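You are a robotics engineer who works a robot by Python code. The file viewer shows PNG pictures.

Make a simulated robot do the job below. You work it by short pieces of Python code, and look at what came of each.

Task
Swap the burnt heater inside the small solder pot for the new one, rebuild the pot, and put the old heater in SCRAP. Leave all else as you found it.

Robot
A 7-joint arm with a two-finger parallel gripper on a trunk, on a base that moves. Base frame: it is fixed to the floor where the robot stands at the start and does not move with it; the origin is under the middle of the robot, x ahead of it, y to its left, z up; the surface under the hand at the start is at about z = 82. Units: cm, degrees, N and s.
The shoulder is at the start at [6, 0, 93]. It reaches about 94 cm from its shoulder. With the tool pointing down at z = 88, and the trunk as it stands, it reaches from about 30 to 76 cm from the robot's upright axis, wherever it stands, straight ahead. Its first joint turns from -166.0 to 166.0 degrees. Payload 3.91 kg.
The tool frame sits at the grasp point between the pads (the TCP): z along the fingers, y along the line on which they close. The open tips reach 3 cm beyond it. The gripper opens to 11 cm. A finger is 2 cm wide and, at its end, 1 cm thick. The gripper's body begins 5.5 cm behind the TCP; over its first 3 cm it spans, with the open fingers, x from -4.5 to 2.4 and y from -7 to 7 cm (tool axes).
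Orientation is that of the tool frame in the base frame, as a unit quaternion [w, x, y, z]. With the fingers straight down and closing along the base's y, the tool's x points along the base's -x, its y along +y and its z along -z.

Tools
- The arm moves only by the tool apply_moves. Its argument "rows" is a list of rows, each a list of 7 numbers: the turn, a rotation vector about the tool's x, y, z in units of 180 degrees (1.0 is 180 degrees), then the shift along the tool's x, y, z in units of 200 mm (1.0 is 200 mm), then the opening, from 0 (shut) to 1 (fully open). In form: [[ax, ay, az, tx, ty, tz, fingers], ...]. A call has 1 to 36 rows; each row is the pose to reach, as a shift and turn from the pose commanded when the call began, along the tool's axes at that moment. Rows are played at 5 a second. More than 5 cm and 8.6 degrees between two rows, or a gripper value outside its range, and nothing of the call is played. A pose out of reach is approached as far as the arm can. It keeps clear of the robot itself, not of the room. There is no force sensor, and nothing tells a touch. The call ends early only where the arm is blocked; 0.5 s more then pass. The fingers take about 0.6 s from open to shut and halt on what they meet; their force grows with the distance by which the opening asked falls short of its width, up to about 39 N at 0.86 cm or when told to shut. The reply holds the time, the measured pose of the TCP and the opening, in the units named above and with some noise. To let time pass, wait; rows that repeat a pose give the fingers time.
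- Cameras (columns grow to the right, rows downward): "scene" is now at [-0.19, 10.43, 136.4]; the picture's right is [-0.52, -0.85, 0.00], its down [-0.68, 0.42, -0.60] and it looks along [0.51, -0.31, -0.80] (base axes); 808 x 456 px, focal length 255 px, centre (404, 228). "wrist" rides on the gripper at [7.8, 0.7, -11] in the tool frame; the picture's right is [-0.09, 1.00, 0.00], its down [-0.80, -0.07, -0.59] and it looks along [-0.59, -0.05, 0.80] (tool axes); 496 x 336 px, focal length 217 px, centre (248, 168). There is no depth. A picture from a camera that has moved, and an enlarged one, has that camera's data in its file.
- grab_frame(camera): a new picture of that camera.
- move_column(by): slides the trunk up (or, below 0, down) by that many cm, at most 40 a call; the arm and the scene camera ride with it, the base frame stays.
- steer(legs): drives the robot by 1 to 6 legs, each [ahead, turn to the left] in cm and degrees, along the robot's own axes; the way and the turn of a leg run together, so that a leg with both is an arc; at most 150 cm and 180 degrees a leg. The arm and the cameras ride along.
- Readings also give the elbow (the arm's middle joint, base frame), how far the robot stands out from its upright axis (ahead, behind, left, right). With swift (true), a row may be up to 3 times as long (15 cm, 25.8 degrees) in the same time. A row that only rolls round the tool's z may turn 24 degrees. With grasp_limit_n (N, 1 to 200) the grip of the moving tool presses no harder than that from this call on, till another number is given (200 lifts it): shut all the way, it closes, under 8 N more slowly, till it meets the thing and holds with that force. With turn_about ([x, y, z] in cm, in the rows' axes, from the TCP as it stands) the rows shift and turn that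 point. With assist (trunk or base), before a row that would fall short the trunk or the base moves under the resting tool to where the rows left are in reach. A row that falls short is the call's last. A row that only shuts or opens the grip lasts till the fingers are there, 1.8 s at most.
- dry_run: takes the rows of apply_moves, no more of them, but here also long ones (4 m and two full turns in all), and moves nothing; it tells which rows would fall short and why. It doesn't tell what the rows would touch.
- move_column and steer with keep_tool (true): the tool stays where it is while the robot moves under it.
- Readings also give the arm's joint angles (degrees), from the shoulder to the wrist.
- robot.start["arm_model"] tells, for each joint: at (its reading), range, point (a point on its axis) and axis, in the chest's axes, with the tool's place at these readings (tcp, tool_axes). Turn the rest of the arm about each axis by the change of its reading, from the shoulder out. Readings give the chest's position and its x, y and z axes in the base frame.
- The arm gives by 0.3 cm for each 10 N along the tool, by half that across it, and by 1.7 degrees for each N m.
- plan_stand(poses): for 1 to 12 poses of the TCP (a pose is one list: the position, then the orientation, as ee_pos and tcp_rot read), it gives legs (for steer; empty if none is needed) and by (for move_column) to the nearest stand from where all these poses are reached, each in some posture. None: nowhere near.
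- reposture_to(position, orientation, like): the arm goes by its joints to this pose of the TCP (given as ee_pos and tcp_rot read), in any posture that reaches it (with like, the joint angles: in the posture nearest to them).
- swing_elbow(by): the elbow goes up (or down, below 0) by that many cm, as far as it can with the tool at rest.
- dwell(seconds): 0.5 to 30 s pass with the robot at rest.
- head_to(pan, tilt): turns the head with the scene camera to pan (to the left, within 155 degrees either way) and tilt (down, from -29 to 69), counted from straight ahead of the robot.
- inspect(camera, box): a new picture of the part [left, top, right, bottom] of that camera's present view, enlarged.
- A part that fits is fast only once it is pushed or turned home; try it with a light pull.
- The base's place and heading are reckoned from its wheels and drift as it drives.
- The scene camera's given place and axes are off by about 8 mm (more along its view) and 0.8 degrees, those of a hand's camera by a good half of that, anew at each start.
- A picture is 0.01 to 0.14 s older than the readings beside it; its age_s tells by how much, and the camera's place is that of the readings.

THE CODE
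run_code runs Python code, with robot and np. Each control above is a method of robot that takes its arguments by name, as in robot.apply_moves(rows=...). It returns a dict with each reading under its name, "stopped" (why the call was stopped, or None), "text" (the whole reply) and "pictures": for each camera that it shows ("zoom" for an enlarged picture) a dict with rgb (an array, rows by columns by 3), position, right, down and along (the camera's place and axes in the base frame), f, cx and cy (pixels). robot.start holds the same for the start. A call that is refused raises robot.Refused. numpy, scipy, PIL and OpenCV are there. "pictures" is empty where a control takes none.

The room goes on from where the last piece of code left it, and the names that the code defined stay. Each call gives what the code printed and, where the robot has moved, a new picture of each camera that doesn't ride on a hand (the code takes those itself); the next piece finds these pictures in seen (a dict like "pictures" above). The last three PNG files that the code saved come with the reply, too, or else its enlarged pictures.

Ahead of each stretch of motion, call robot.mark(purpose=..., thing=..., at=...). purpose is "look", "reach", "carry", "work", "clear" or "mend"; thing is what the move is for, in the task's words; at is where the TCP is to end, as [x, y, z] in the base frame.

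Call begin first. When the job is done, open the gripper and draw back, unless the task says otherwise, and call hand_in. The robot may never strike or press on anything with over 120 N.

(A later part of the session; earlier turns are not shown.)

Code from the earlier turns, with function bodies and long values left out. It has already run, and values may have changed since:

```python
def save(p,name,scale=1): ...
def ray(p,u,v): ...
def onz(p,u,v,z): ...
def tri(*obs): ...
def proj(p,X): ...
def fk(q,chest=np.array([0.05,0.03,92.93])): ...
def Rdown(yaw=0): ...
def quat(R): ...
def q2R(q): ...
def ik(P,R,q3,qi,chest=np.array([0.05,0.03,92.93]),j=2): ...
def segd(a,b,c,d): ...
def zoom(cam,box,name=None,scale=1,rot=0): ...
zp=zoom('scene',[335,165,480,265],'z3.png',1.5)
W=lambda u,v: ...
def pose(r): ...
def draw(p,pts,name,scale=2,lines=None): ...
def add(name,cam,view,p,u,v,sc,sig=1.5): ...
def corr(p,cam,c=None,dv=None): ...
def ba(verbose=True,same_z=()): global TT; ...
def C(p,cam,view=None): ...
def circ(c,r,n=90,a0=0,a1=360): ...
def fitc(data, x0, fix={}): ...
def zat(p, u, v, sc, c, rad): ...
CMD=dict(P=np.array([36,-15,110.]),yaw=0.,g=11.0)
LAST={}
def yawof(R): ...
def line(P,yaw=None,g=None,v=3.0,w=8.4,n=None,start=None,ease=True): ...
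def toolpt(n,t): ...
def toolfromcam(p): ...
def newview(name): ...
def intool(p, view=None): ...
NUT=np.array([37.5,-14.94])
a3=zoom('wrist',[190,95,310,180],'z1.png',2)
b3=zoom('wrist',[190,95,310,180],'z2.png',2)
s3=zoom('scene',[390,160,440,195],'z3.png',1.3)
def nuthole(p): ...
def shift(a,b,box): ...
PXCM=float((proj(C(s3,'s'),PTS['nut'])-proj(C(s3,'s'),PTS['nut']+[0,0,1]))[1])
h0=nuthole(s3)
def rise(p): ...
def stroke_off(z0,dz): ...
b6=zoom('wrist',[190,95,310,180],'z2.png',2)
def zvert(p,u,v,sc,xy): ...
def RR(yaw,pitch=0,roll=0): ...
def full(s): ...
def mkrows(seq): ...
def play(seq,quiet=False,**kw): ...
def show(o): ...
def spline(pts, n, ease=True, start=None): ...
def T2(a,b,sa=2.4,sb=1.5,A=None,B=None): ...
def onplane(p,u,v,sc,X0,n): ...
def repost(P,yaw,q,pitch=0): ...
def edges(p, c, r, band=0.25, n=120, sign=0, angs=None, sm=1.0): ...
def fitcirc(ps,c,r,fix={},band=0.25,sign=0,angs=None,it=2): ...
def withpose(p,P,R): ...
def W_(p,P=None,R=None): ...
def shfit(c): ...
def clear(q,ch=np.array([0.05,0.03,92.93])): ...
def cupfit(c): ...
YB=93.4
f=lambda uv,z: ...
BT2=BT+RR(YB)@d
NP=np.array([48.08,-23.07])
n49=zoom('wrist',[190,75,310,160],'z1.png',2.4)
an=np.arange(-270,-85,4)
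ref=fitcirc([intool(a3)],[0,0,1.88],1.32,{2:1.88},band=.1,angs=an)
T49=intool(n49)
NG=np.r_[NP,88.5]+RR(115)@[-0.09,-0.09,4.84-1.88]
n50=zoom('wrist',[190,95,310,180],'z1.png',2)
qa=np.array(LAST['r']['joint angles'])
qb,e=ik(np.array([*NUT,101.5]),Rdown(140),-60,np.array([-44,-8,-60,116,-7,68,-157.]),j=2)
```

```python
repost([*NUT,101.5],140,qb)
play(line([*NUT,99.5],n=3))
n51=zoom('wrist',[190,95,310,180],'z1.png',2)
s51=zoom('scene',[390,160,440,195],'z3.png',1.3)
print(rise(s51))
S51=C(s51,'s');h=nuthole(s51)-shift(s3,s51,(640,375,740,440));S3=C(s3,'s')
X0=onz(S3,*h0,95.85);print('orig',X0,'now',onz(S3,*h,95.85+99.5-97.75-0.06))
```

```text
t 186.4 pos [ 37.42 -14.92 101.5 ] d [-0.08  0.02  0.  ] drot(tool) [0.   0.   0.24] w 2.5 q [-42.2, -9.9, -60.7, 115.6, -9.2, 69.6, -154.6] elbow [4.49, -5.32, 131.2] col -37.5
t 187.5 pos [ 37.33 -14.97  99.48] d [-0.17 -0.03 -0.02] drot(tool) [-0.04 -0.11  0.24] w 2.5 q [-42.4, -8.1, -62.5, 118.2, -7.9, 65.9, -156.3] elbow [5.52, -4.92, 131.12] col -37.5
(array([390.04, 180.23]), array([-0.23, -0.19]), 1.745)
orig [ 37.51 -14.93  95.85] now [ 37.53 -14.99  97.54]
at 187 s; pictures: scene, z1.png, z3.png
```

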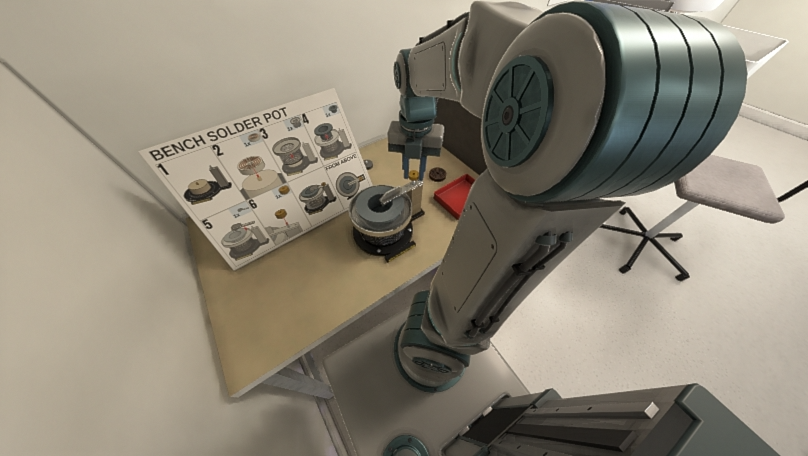

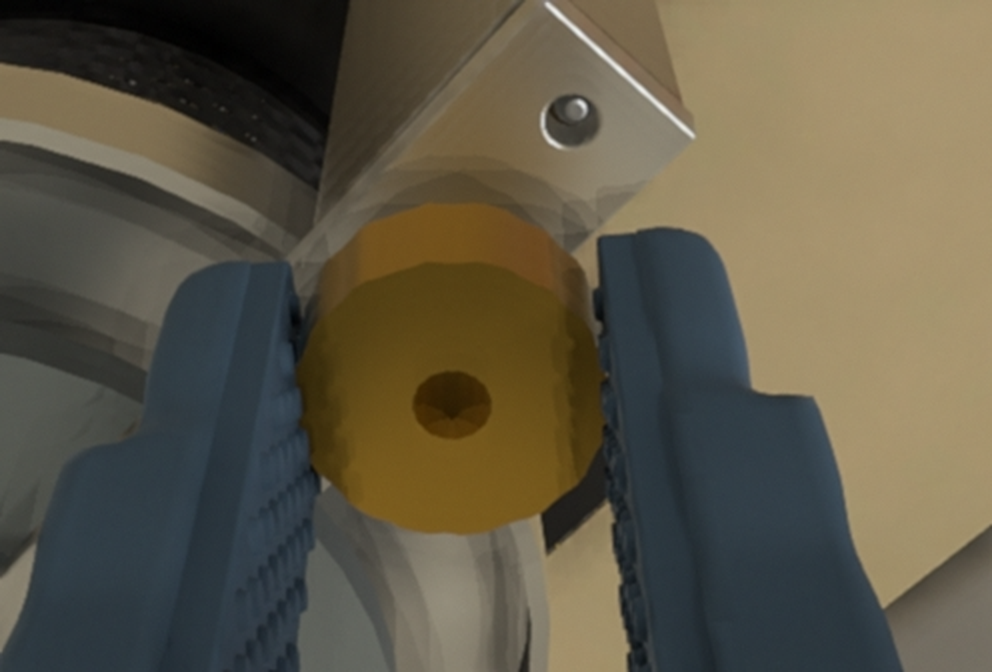

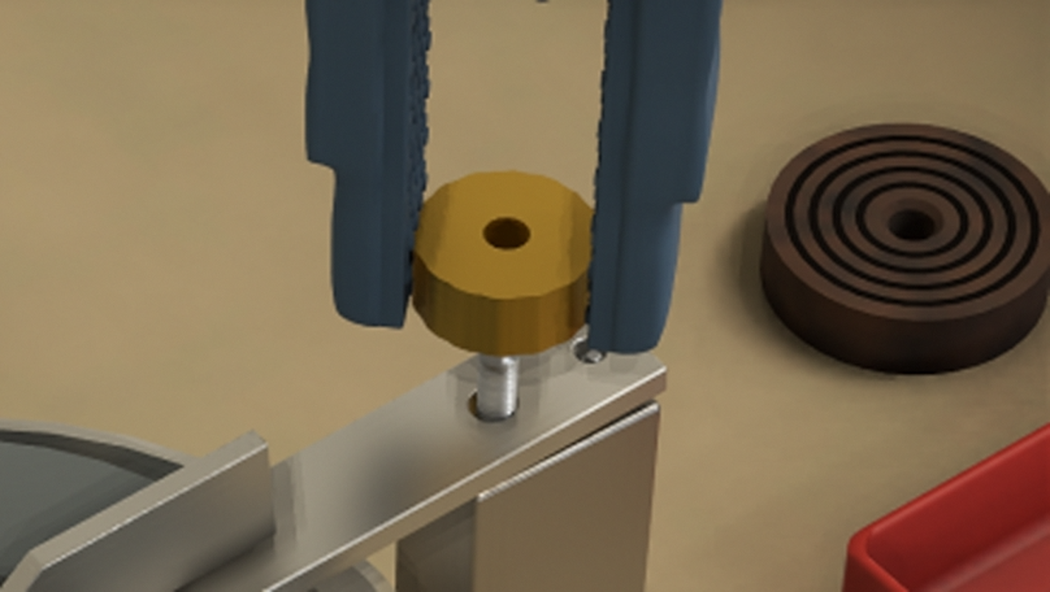

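```python
d_now=onz(intool(n51),574.5/2,109.5/2,99.5-94.3);d_old=onz(intool(b6),588.5/2,154.5/2,98.41-94.3);print(d_now,d_old,Rdown(140)@(d_now-d_old))
NUT2=NUT+[0.0,0.03]
robot.mark(purpose='work',thing='brass nut of the solder pot',at=[float(NUT2[0]),float(NUT2[1]),97.8])
play([(np.r_[NUT2,z],140,0) for z in (99.15,98.8,98.5,98.25,98.05)])
s52=zoom('scene',[390,160,440,195],'z3.png',1.3);print(rise(s52))
n52=zoom('wrist',[190,95,310,180],'z1.png',2)
```

```text
[1.23 1.25 5.2 ] [1.23 1.32 4.11] [ 0.04  0.06 -1.09]
t 188.7 pos [ 37.51 -14.93  98.17] d [ 0.01 -0.02  0.12] drot(tool) [-0.04 -0.11 -0.01] w 2.5 q [-42.5, -6.7, -63.6, 119.7, -6.7, 63.6, -157.7] elbow [6.27, -4.5, 131.17] col -37.5
(array([385.35, 234.97]), array([-0.51,  0.23]), 0.398)
at 189 s; pictures: scene, z3.png, z1.png
```

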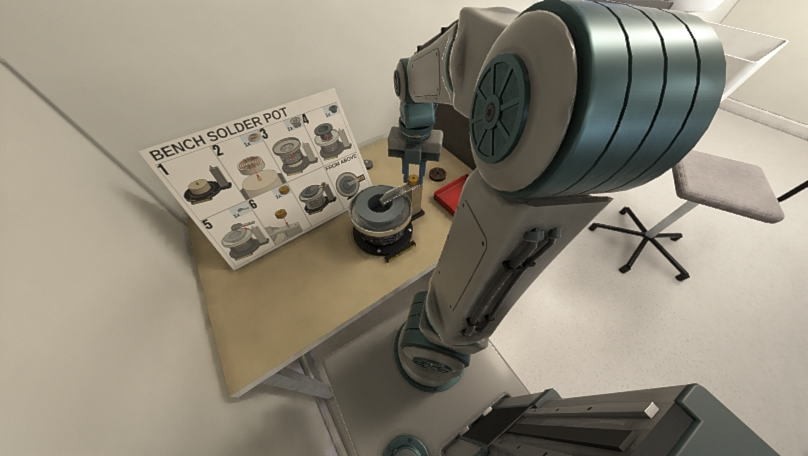

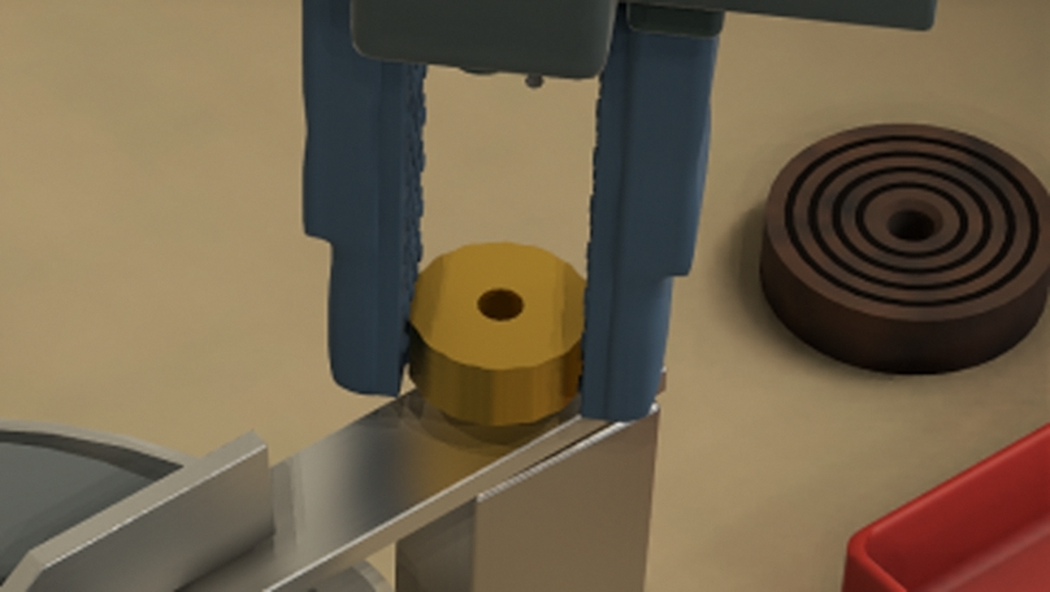

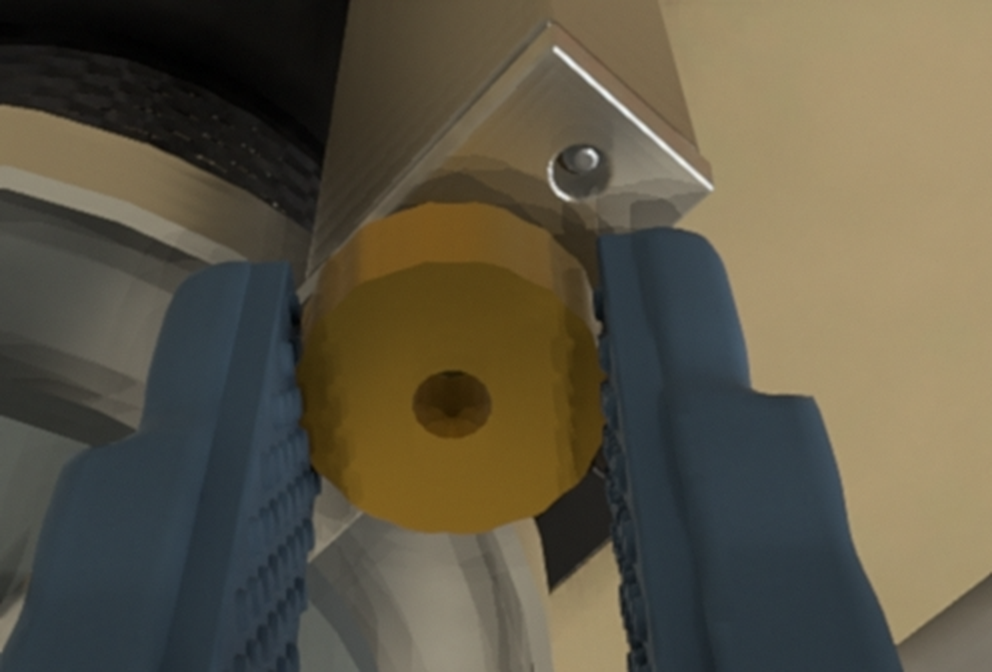

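```python
play(line(np.r_[NUT2,97.93],-182,0,n=15))
s53=zoom('scene',[390,160,440,195],'z3.png',1.3)
try: print(rise(s53))
except Exception as ex: print(ex)
n53=zoom('wrist',[190,95,310,180],'z1.png',2)
tin=322
```

```text
t 192.3 pos [ 37.36 -14.95  98.01] d [-0.14 -0.04  0.08] drot(tool) [ 0.    0.11 -0.05] w 2.5 q [-9.6, -3.4, -33.7, 119.9, -2.1, 62.9, 158.9] elbow [7.31, -1.86, 131.37] col -37.5
(array([385.8 , 237.91]), array([-0.05, -0.19]), 0.315)
at 192 s; pictures: scene, z3.png, z1.png
```

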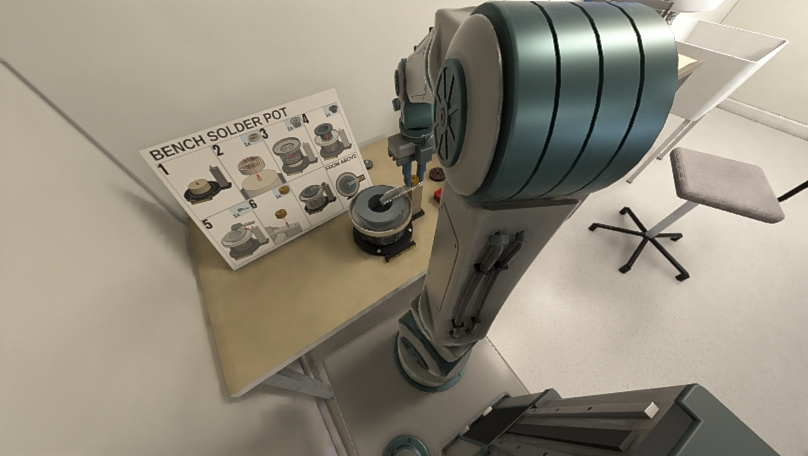

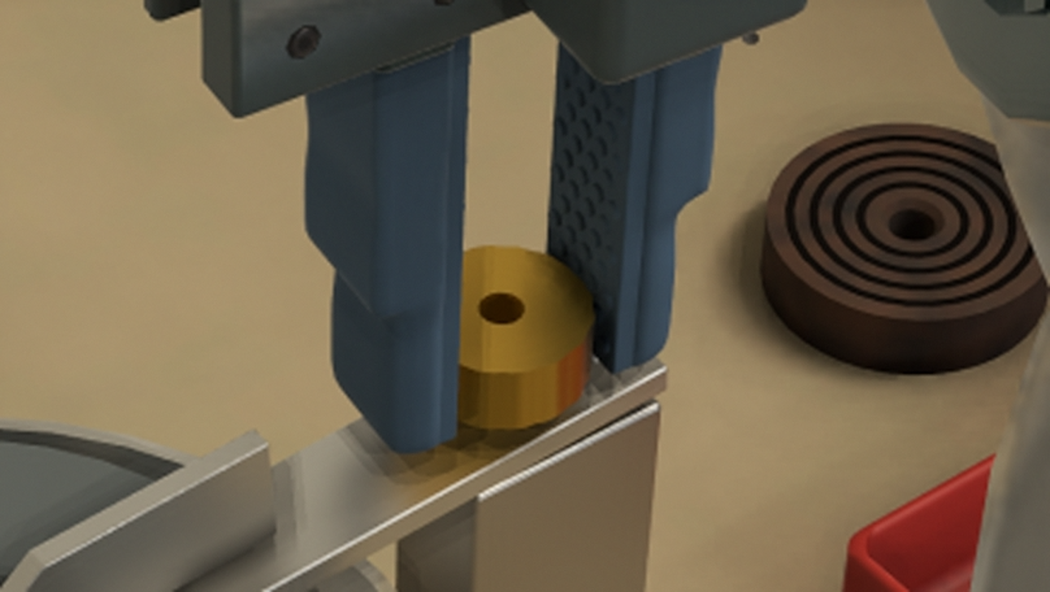

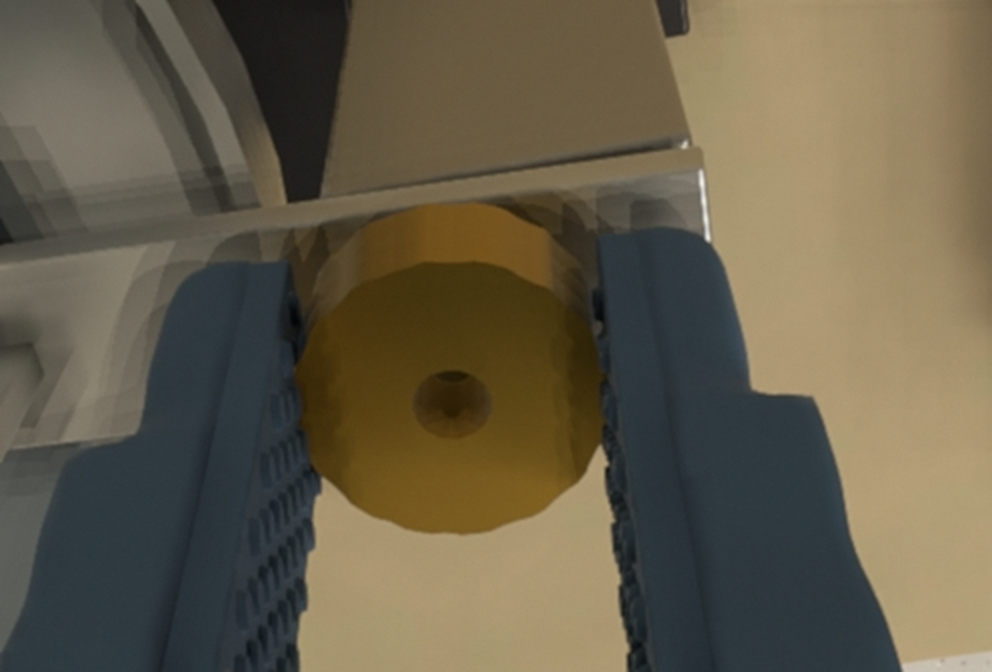

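```python
def stroke_on(z0,dz,end=-182,n=14):
    P=np.r_[NUT2,z0]
    seq=[(CMD['P'].copy(),CMD['yaw'],3.6)]+line(P,140,3.6,n=14,start=(CMD['P'],CMD['yaw'],3.6))
    seq+=[(P,140,0)]+line(P+[0,0,dz],end,0,n=n,start=(P,140,0))
    return play(seq)
last=0.315
for k in range(3):
    o=stroke_on(97.76+last,-0.13);tin+=322
    s54=zoom('scene',[390,160,440,195],'z3.png',1.3);h,sh,ri=rise(s54);print(tin,h,sh,ri)
    if o['stopped'] or not 0.05<last-ri<0.14: break
    last=ri
n54=zoom('wrist',[190,95,310,180],'z1.png',2)
```

```text
t 199.7 pos [ 37.51 -14.86  98.16] d [0.01 0.05 0.21] drot(tool) [-0.12 -0.11  0.06] w 2.46 q [-3.5, -3.1, -27.8, 119.9, -1.8, 62.9, 158.5] elbow [7.39, -1.67, 131.11] col -37.5
Traceback (most recent call last):
  File "code72", line 9, in <module>
    s54=zoom('scene',[390,160,440,195],'z3.png',1.3);h,sh,ri=rise(s54);print(tin,h,sh,ri)
                                                             ~~~~^^^^^
  File "code26", line 17, in rise
    sh=shift(s3,p,(640,375,740,440));h=nuthole(p);return h,sh,round(float(-(h-sh-h0)[1]/PXCM),3)
  File "code26", line 13, in shift
    return np.array([i-12+sub(*m[j,i-1:i+2]),j-12+sub(*m[j-1:j+2,i])])
                          ~~~^^^^^^^^^^^^^^^
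TypeError: shift.<locals>.<lambda>() missing 3 required positional arguments: 'a', 'b', and 'c'
at 200 s; pictures: scene, z3.png
```

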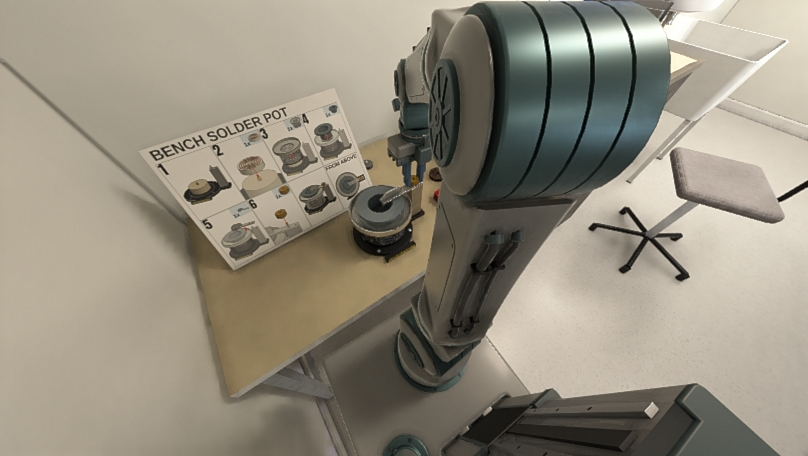

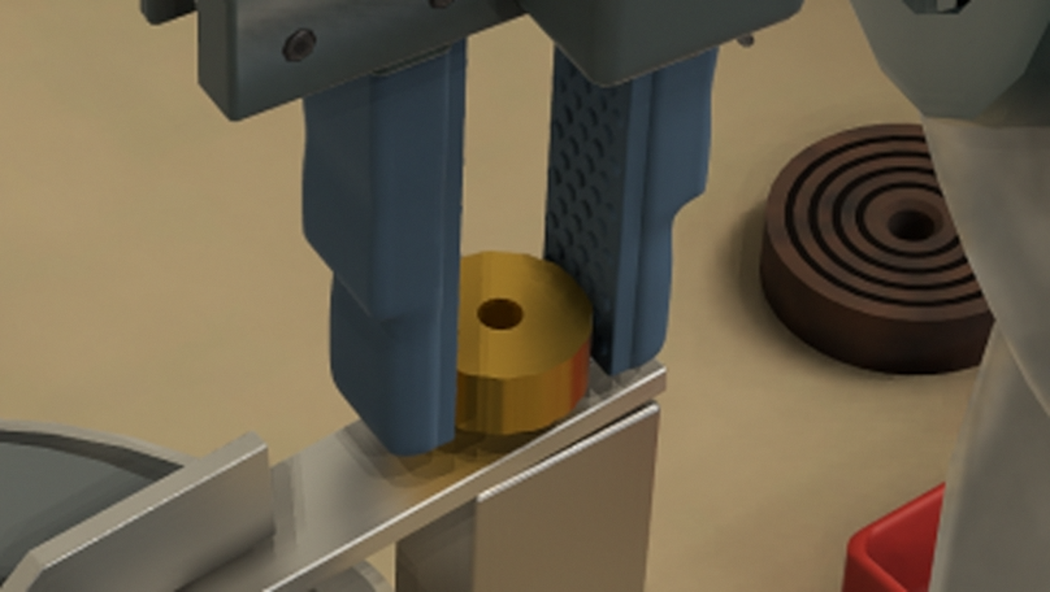

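```python
sh53=shift(s3,s53,(640,375,740,440))
def rise(p):
    sh=sh53+shift(s53,p,(590,130,650,240));h=nuthole(p);return h,sh,round(float(-(h-sh-h0)[1]/PXCM),3)
print(tin,rise(s54))
n54=zoom('wrist',[190,95,310,180],'z1.png',2)
```

```text
644 (array([385.06, 242.26]), array([-0.65, -0.04]), 0.21)
at 200 s; pictures: z1.png
```

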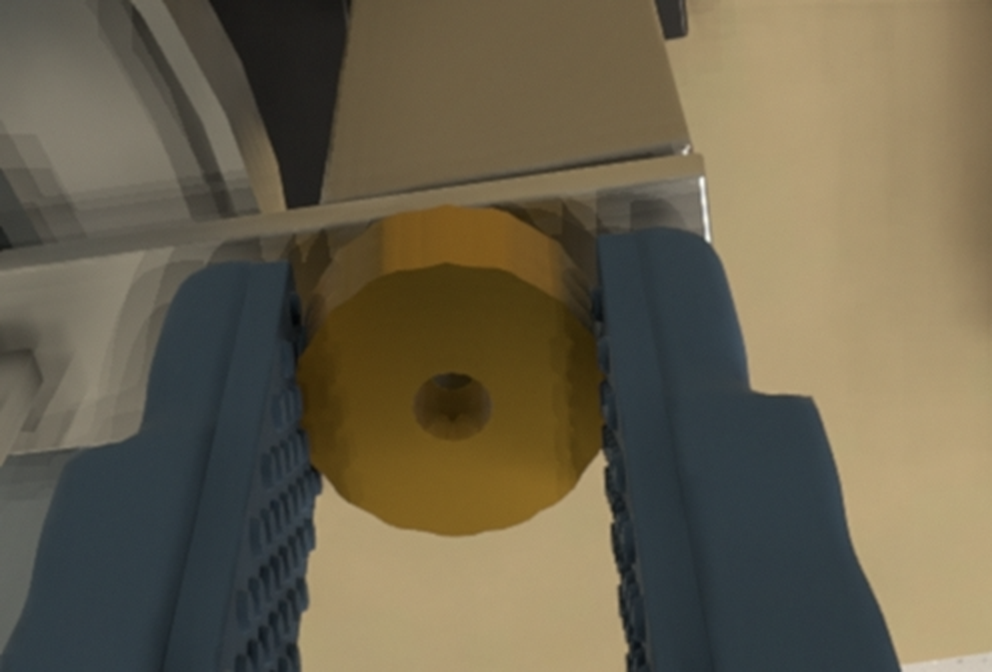

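```python
last=0.215
for k in range(2):
    o=stroke_on(97.74+last,-0.13);tin+=322
    s54=zoom('scene',[390,160,440,195],'z3.png',1.3)
    try: h,sh,ri=rise(s54);print(tin,h,sh,ri)
    except Exception as ex: print('no measure',ex);break
    if o['stopped'] or not 0.05<last-ri<0.14: break
    last=ri
n54=zoom('wrist',[190,95,310,180],'z1.png',2)
```

```text
t 206.8 pos [ 37.4  -14.97  97.99] d [-0.1  -0.06  0.16] drot(tool) [ 0.23 -0.23  0.18] w 2.46 q [-1.9, -2.8, -26.5, 120.0, -1.2, 62.8, 158.2] elbow [7.63, -1.75, 131.27] col -37.5
966 [383.48 246.86] [-1.96  1.31] 0.13
t 214.1 pos [ 37.46 -14.92  97.67] d [-0.04 -0.01 -0.07] drot(tool) [-0.23  0.    0.06] w 2.47 q [5.3, -2.7, -19.4, 120.3, -1.1, 62.3, 158.0] elbow [7.5, -1.42, 131.35] col -37.6
1288 [385.08 251.06] [-0.25  1.64] 0.034
at 214 s; pictures: scene, z3.png, z1.png
```

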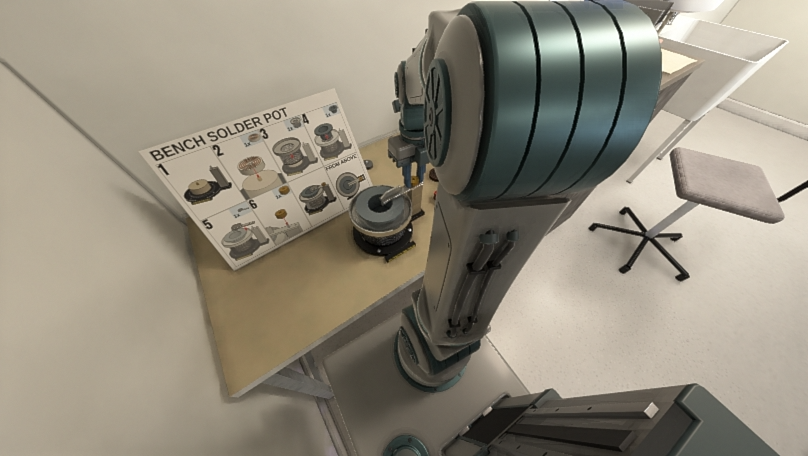

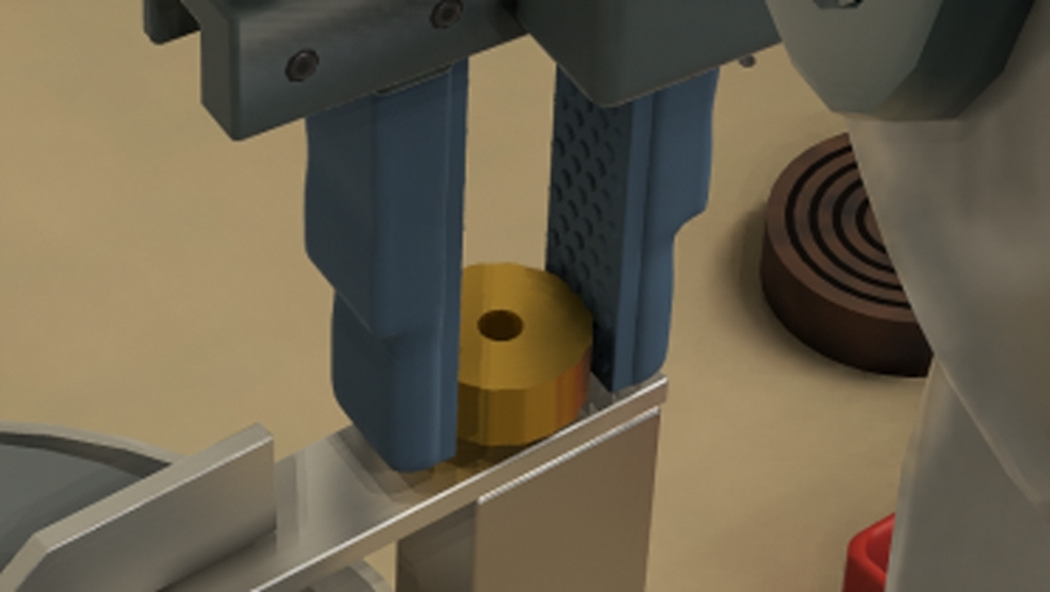

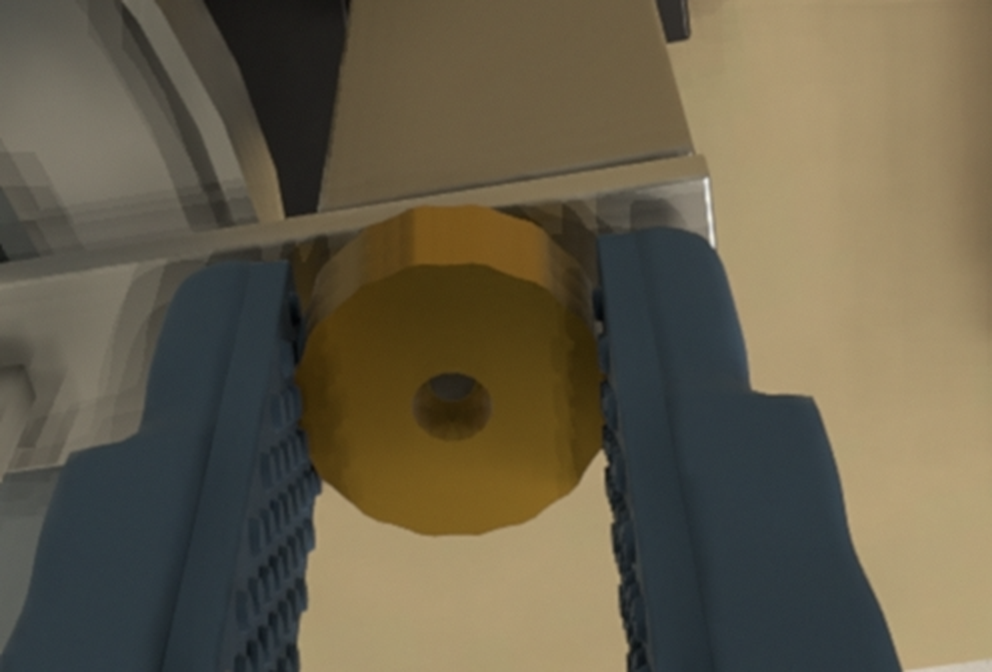

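```python
def phase():
    p=zoom('wrist',[215,115,280,168]);T=intool(p)
    an=np.arange(-232,-127,1.0)
    x,_,_=fitcirc([T],[0,0,1.9],1.31,{2:1.9},band=.1,angs=an)
    e=edges(T,[0.02,0,1.9],1.31,band=.12,angs=an);X=np.array([onz(T,u,v,1.9) for u,v in e])
    a=np.arctan2(X[:,1],X[:,0]-.02);rr=np.hypot(X[:,0]-.02,X[:,1])
    A=np.c_[np.ones_like(a),np.cos(a),np.sin(a),np.cos(16*a),np.sin(16*a)];c=np.linalg.lstsq(A,rr,rcond=None)[0]
    return round(float(np.degrees(np.arctan2(c[4],c[3]))/16),1),round(float(np.hypot(c[3],c[4])),4)
print('now',phase())
P=np.r_[NUT2,97.77]
play([(CMD['P'].copy(),CMD['yaw'],3.6)]+line(P,140,3.6,n=14,start=(CMD['P'],CMD['yaw'],3.6))+[(P,140,0)],quiet=True)
print('gripped',phase())
play([(P+[0,0,-0.04*a/150],140-a,0) for a in (22,44,66,88,108,124,136,144,150)]);print(150,phase())
s55=zoom('scene',[390,160,440,195],'z3.png',1.3)
n55=zoom('wrist',[190,95,310,180],'z1.png',2)
try: print(rise(s55))
except Exception as ex: print(ex)
```

```text
now (-4.8, 0.012)
gripped (1.5, 0.0119)
t 220.4 pos [ 37.43 -14.92  97.76] d [-0.07 -0.01  0.03] drot(tool) [-0.23  0.02  0.1 ] w 2.51 q [3.0, -2.6, -21.8, 120.2, -0.9, 62.2, -14.3] elbow [7.51, -1.55, 131.2] col -37.6
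150 (1.8, 0.0124)
(array([384.51, 252.93]), array([-0.82,  1.54]), -0.015)
at 220 s; pictures: scene, z3.png, z1.png
```

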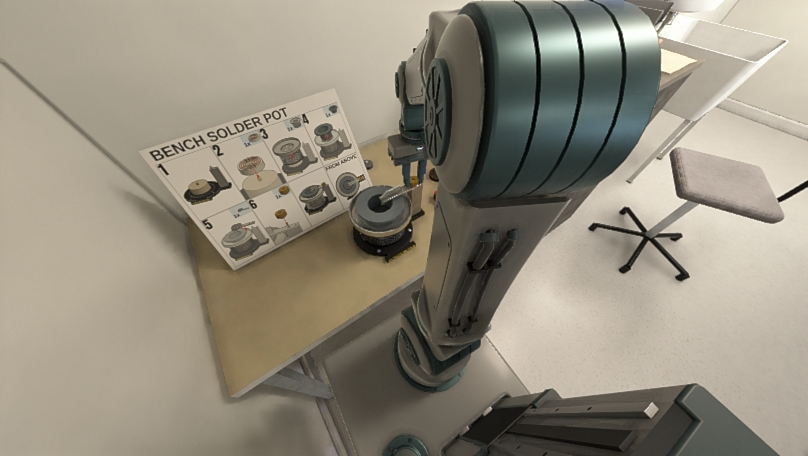

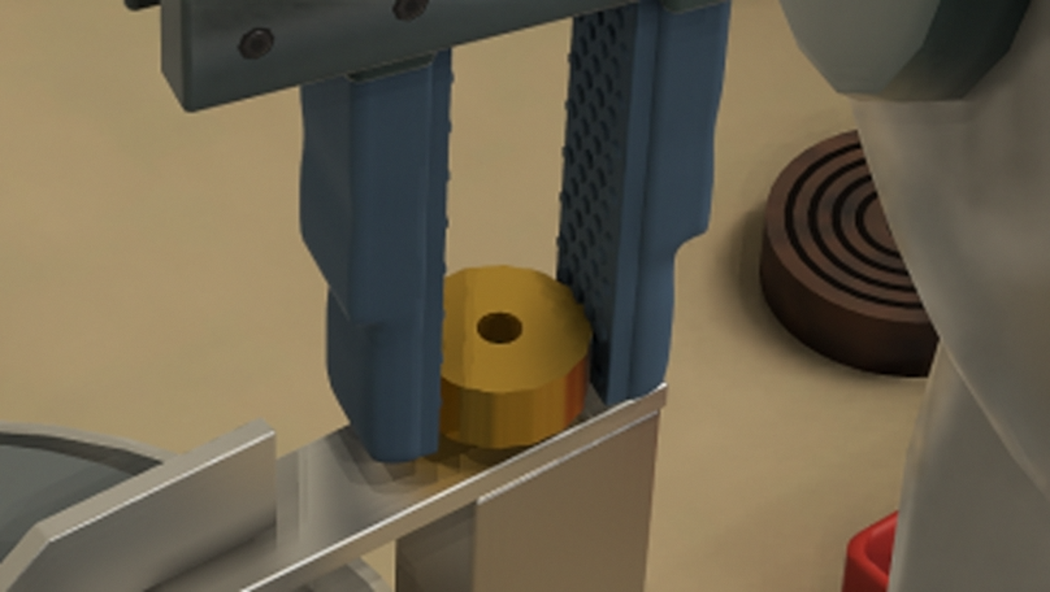

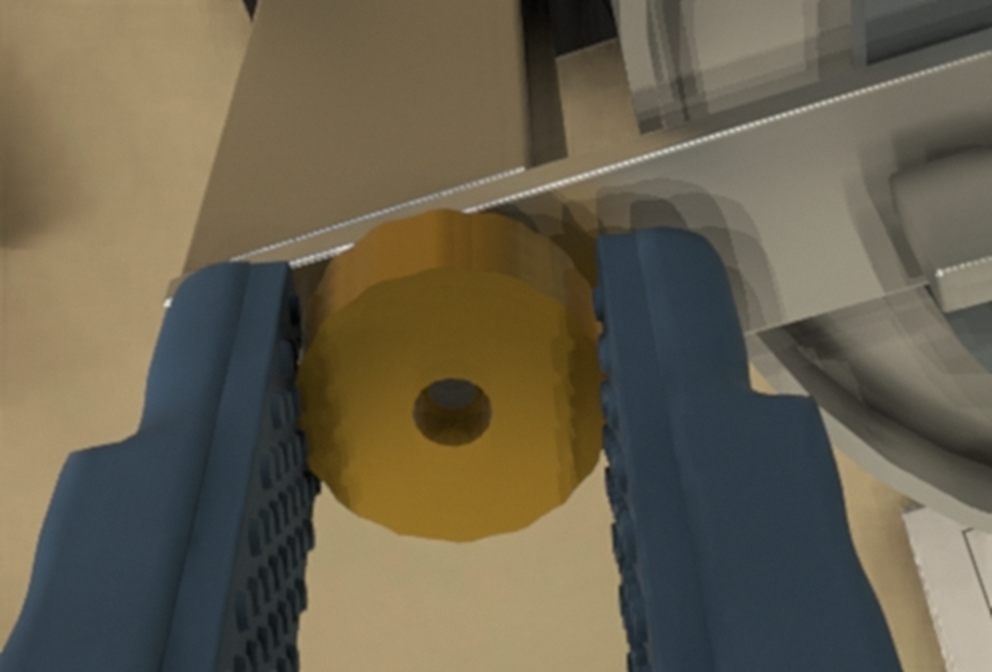

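```python
ph=1.8;a=150
for k in range(6):
    a+=9
    o=play(line(CMD['P'],140-a,0,n=2));p,amp=phase();d=(p-ph+11.25)%22.5-11.25;print(a,p,amp,'slip',round(d,1));ph=p
    if abs(d)>4 or o['stopped']: break
s56=zoom('scene',[390,160,440,195],'z3.png',1.3)
n56=zoom('wrist',[190,95,310,180],'z1.png',2)
try: print(rise(s56))
except Exception as ex: print(ex)
```

```text
t 221.1 pos [ 37.42 -14.92  97.76] d [-0.08 -0.01  0.03] drot(tool) [-0.21  0.15 -0.36] w 2.51 q [3.4, -2.6, -21.4, 120.3, -0.9, 62.2, -5.6] elbow [7.51, -1.55, 131.2] col -37.6
159 1.9 0.0122 slip 0.1
t 221.8 pos [ 37.42 -14.92  97.76] d [-0.08 -0.01  0.03] drot(tool) [-0.11  0.03 -0.34] w 2.51 q [3.7, -2.7, -21.1, 120.3, -1.0, 62.1, 3.3] elbow [7.49, -1.6, 130.93] col -37.6
168 1.9 0.0121 slip 0.0
t 222.6 pos [ 37.42 -14.92  97.76] d [-0.08 -0.01  0.03] drot(tool) [-0.04 -0.11 -0.64] w 2.51 q [4.0, -2.7, -20.7, 120.3, -1.0, 62.1, 12.0] elbow [7.49, -1.6, 130.93] col -37.6
177 1.9 0.0123 slip 0.0
t 223.3 pos [ 37.41 -14.92  97.76] d [-0.09 -0.01  0.03] drot(tool) [-0.09 -0.21 -1.18] w 2.51 q [4.3, -2.8, -20.3, 120.5, -1.2, 61.9, 20.8] elbow [7.39, -1.34, 131.44] col -37.6
186 1.7 0.0124 slip -0.2
t 224.0 pos [ 37.41 -14.91  97.75] d [-0.09  0.    0.02] drot(tool) [-0.05 -0.1  -0.74] w 2.56 q [4.7, -2.6, -20.1, 120.3, -1.0, 62.2, 29.9] elbow [7.68, -1.32, 131.2] col -37.6
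195 -2.0 0.0114 slip -3.7
t 224.7 pos [ 37.41 -14.9   97.75] d [-0.09  0.01  0.02] drot(tool) [ 0.    0.   -0.66] w 2.57 q [5.0, -2.6, -19.7, 120.3, -1.0, 62.2, 39.0] elbow [7.68, -1.32, 131.2] col -37.6
204 -10.5 0.0117 slip -8.5
(array([384.87, 252.87]), array([-0.44,  1.64]), -0.011)
at 225 s; pictures: scene, z3.png, z1.png
```

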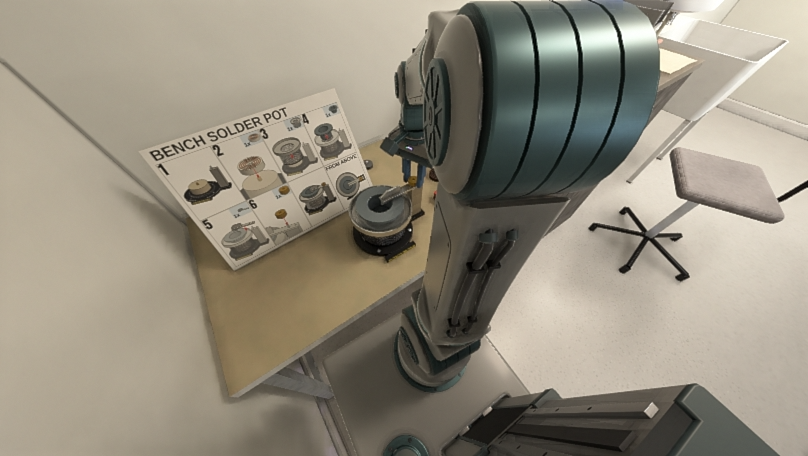

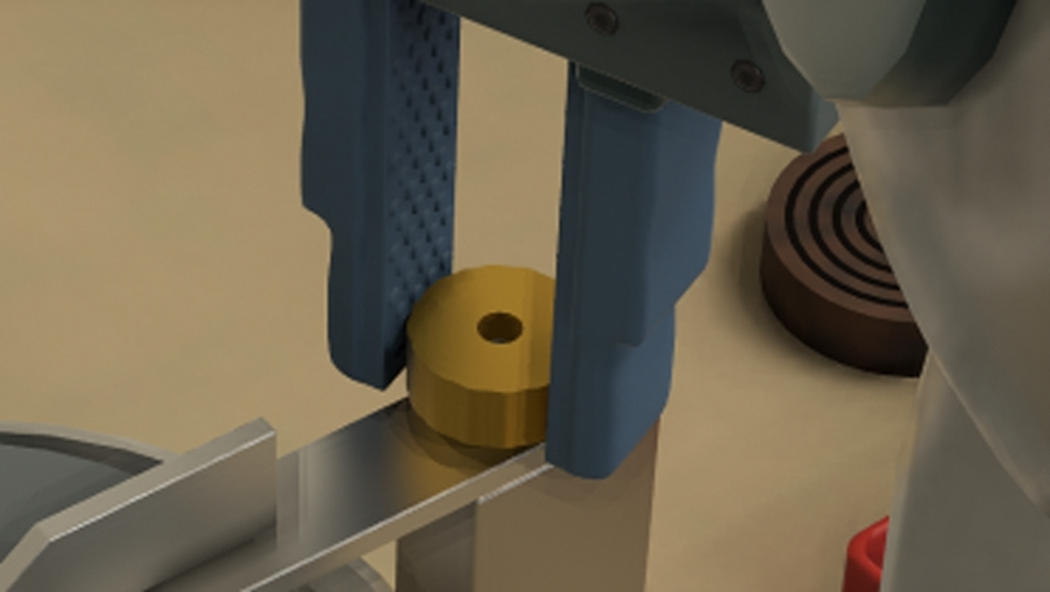

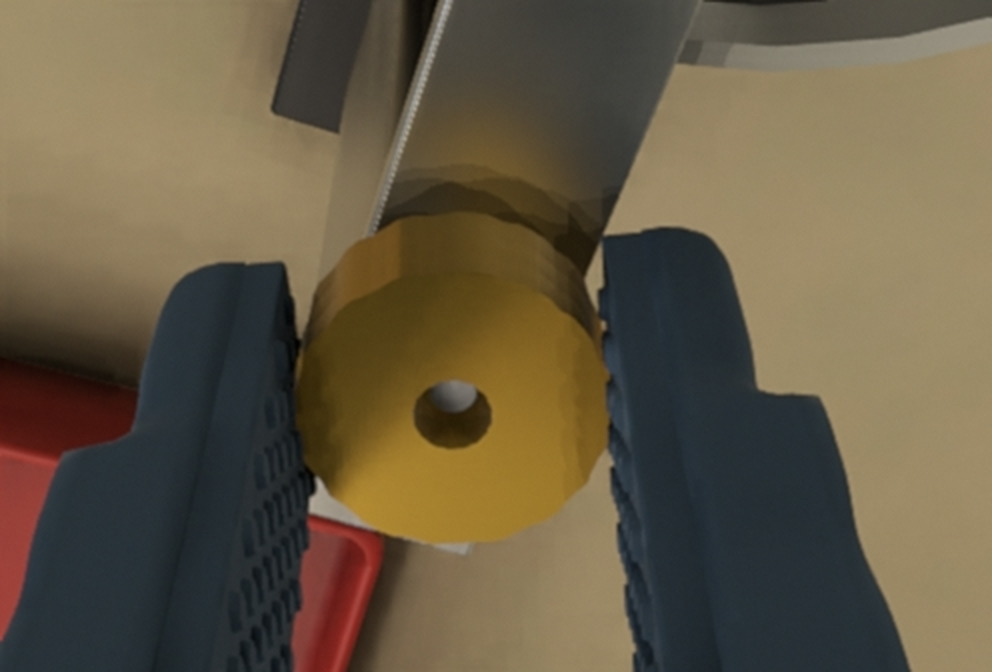

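```python
play([(CMD['P']+[0,0,0.3],CMD['yaw'],0)])
s57=zoom('scene',[390,160,440,195],'z3.png',1.3)
try: print(rise(s57))
except Exception as ex: print(ex)
robot.mark(purpose='clear',thing='brass nut of the solder pot',at=[float(NUT2[0]),float(NUT2[1]),101])
play([(CMD['P'],CMD['yaw'],4.0)],quiet=True)
robot.mark(purpose='reach',thing='burnt heater',at=[47.1,-31,85.35])
play(spline([(*NUT2,101,-62,4.2),(42,-22.5,100.5,-40,6),(46.6,-30,94,-14,7.4),(47.1,-31,89.5,-10,7.4)],13))
c58=zoom('wrist',[130,20,370,200],'z1.png',2.4)
x58=fitcirc([W_(c58)],[47.1,-31,83.4],2.41,{3:2.41},band=.14,sign=1);print(x58)
w58=robot.grab_frame(camera='wrist')['pictures']['wrist'];save(w58,'w.png',2)
```

```text
t 225.1 pos [ 37.41 -14.9   97.75] d [-0.09  0.01 -0.28] drot(tool) [-0.04  0.16 -0.66] w 2.56 q [5.0, -2.7, -19.7, 120.3, -1.0, 62.3, 39.2] elbow [7.63, -1.24, 131.26] col -37.6
(array([385.02, 252.74]), array([-0.32,  1.1 ]), -0.021)
t 228.9 pos [ 47.02 -31.13  89.45] d [-0.08 -0.13 -0.05] drot(tool) [-0.14 -0.33 -0.02] w 7.42 q [20.2, 27.2, -22.5, 97.0, 12.1, 58.1, -37.1] elbow [24.54, -8.44, 125.65] col -37.6
(array([ 47.11, -31.  ,  83.38,   2.41]), np.float64(1.0), 121)
at 229 s; pictures: scene, z3.png, z1.png, w.png
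```

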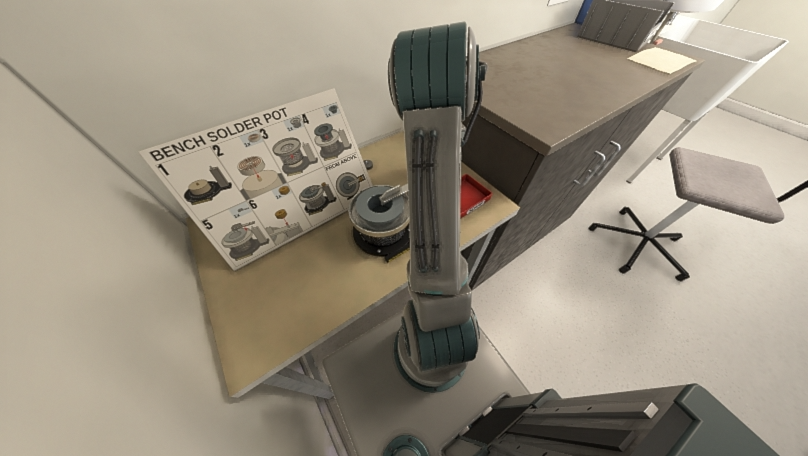

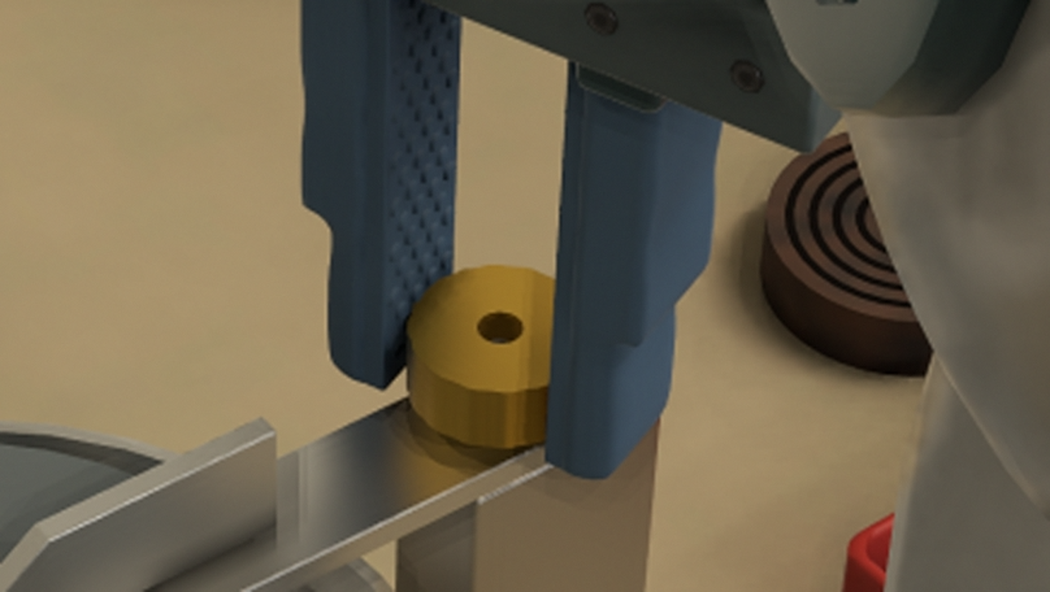

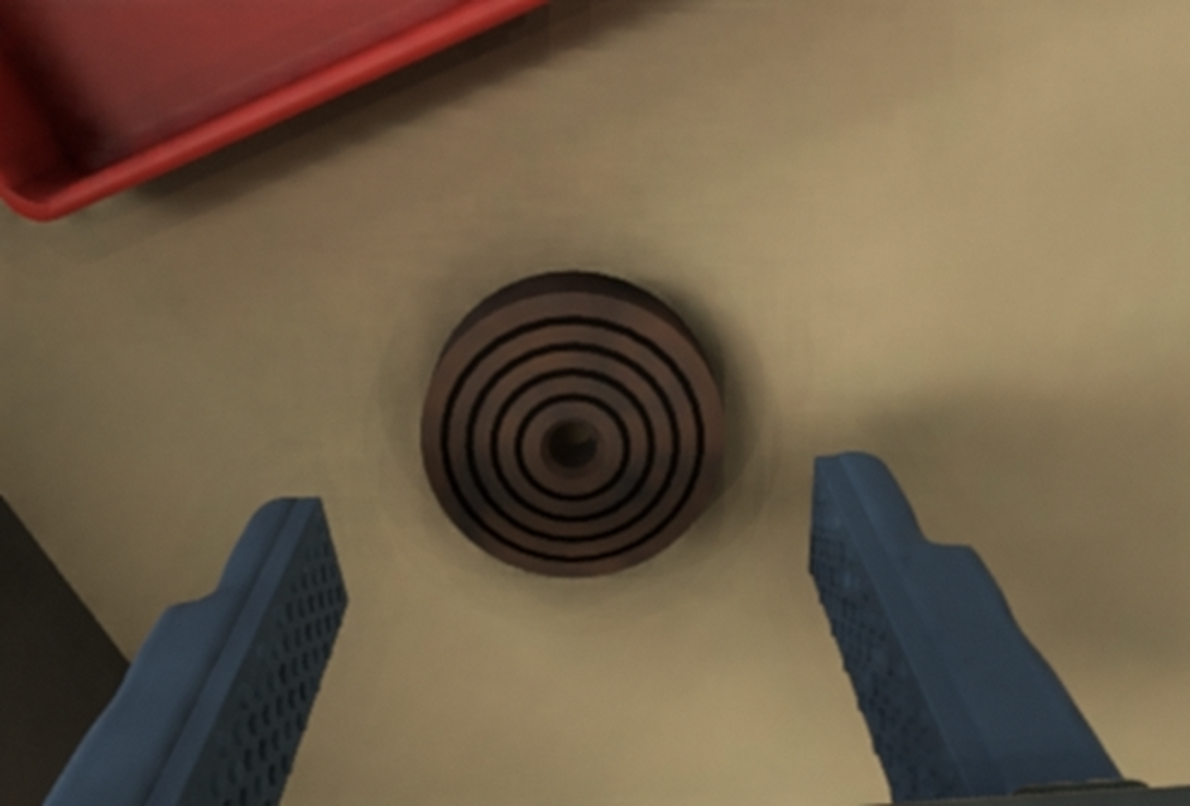

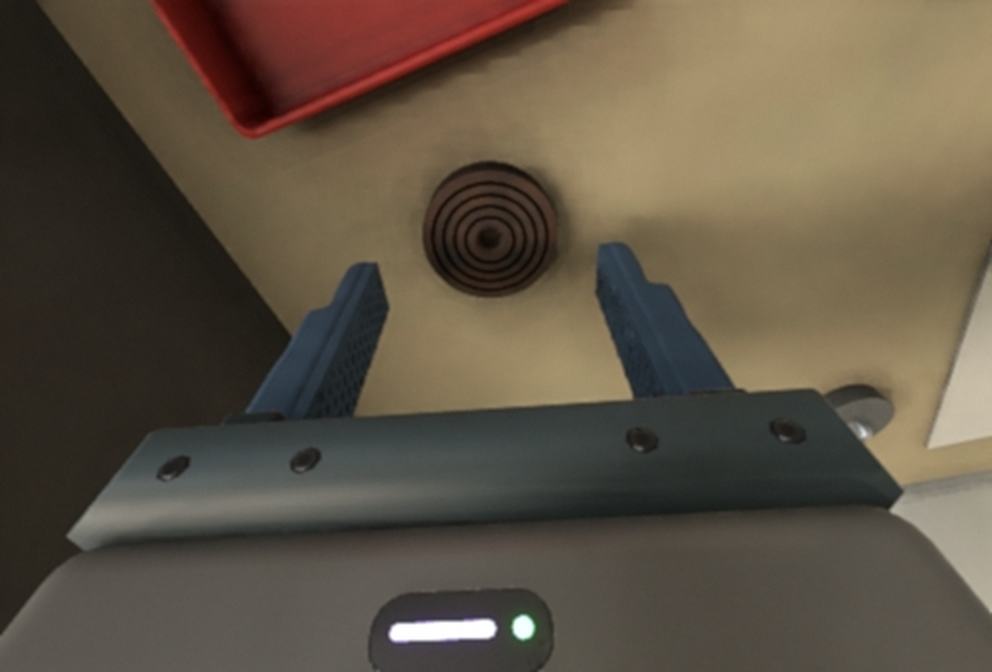

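```python
play([(np.array([47.11,-31,z]),-10,g) for z,g in ((88,7.2),(86.6,7.0),(85.7,7.0),(85.3,7.0))],quiet=True)
play([(CMD['P'],-10,0)])
TR=np.array([35.2,-31.1])
robot.mark(purpose='carry',thing='burnt heater',at=[*TR,85.5])
seq=spline([(46.8,-31,88.8,-10,0),(42,-31,90.6,-7,0),(36,-31.1,89.5,-3,0),(*TR,86.6,-2,0)],10)
seq+=[(np.array([*TR,z]),-2,0) for z in (85.95,85.6,85.4)]
play(seq)
w59=robot.grab_frame(camera='wrist')['pictures']['wrist'];save(w59,'w.png',2)
print(fk(np.array(LAST['r']['joint angles']),np.array(LAST['r']['chest position']))[0])
```

```text
t 231.1 pos [ 47.11 -30.82  85.26] d [ 0.    0.18 -0.04] drot(tool) [-0.13 -0.22 -0.02] w 5.45 q [21.0, 30.3, -21.3, 99.7, 13.6, 52.5, -38.1] elbow [26.33, -9.06, 124.16] col -37.6
t 233.9 pos [ 35.21 -31.19  85.49] d [ 0.01 -0.09  0.09] drot(tool) [-0.12 -0.11  0.18] w 5.45 q [27.7, 19.1, -22.5, 117.0, 10.3, 45.7, -54.1] elbow [19.12, -8.65, 127.81] col -37.6
[ 35.24 -31.32  85.57]
at 234 s; pictures: scene, w.png
```

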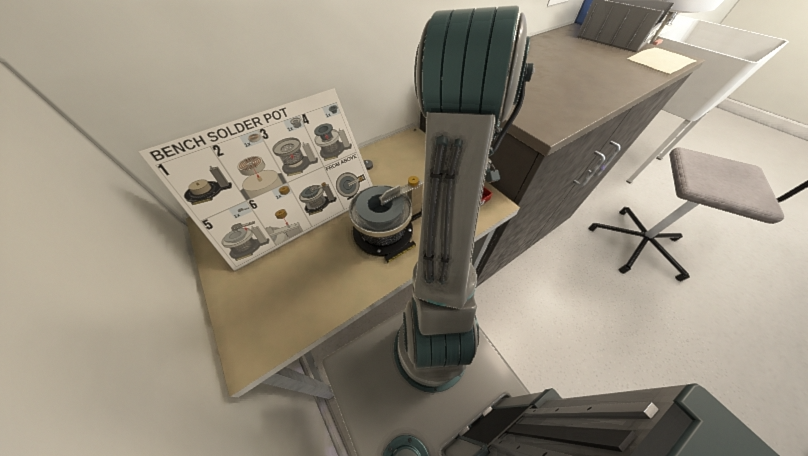

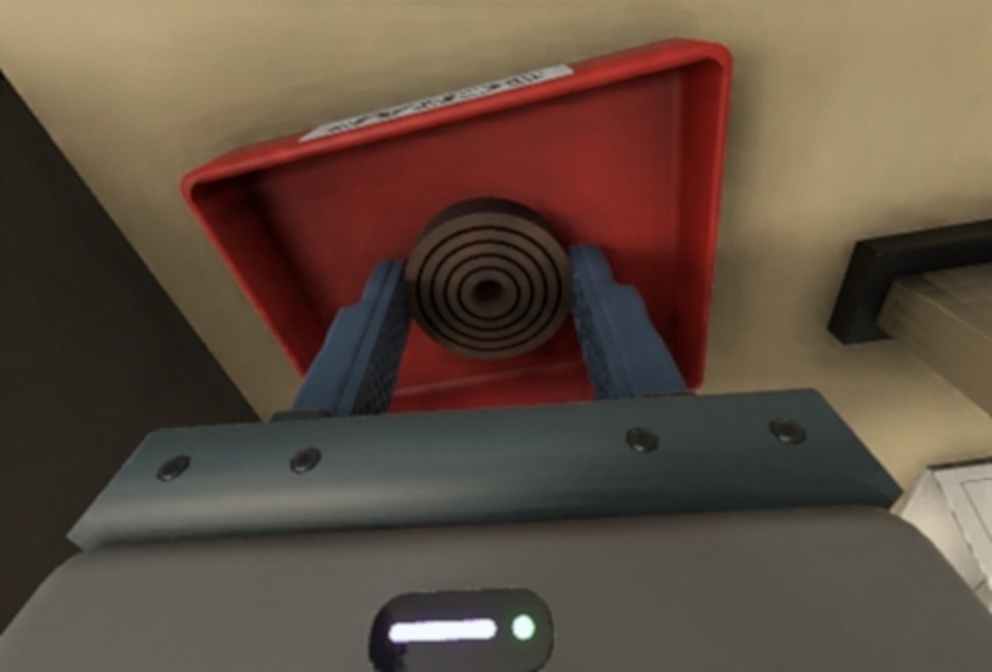

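```python
robot.mark(purpose='clear',thing='burnt heater',at=[35.5,-25,110])
play([(np.array([*TR,85.5]),-2,7.3)],quiet=True)
play(spline([(*TR,91,-2,7.4),(35.3,-29,102,-1,10),(35.5,-25,110,0,11)],10))
w60=robot.grab_frame(camera='wrist')['pictures']['wrist'];save(w60,'w.png',2.4)
wf=zoom('wrist',[280,0,470,140],'z1.png',2.4)
sf=zoom('scene',[335,165,480,265],'z2.png',1.5)
print('flange',shift(zp,sf,(165,150,230,250)),'rim',shift(zp,sf,(140,230,260,330)),'blade',shift(zp,sf,(270,100,380,185)),'bolt',shift(zp,sf,(255,375,295,405)),'sheet',shift(zp,sf,(70,25,190,140)))
```

```text
t 237.1 pos [ 35.5  -25.   110.14] d [0.   0.   0.14] drot(tool) [0.23 0.   0.  ] w 10.98 q [19.9, -0.6, -20.2, 97.6, -0.3, 82.8, -40.0] elbow [8.44, -2.3, 130.88] col -37.6
flange [-1.88  1.51] rim [-0.73  0.89] blade [-0.79  1.19] bolt [-0.06  1.06] sheet [-0.12  1.63]
at 237 s; pictures: scene, w.png, z1.png, z2.png
```

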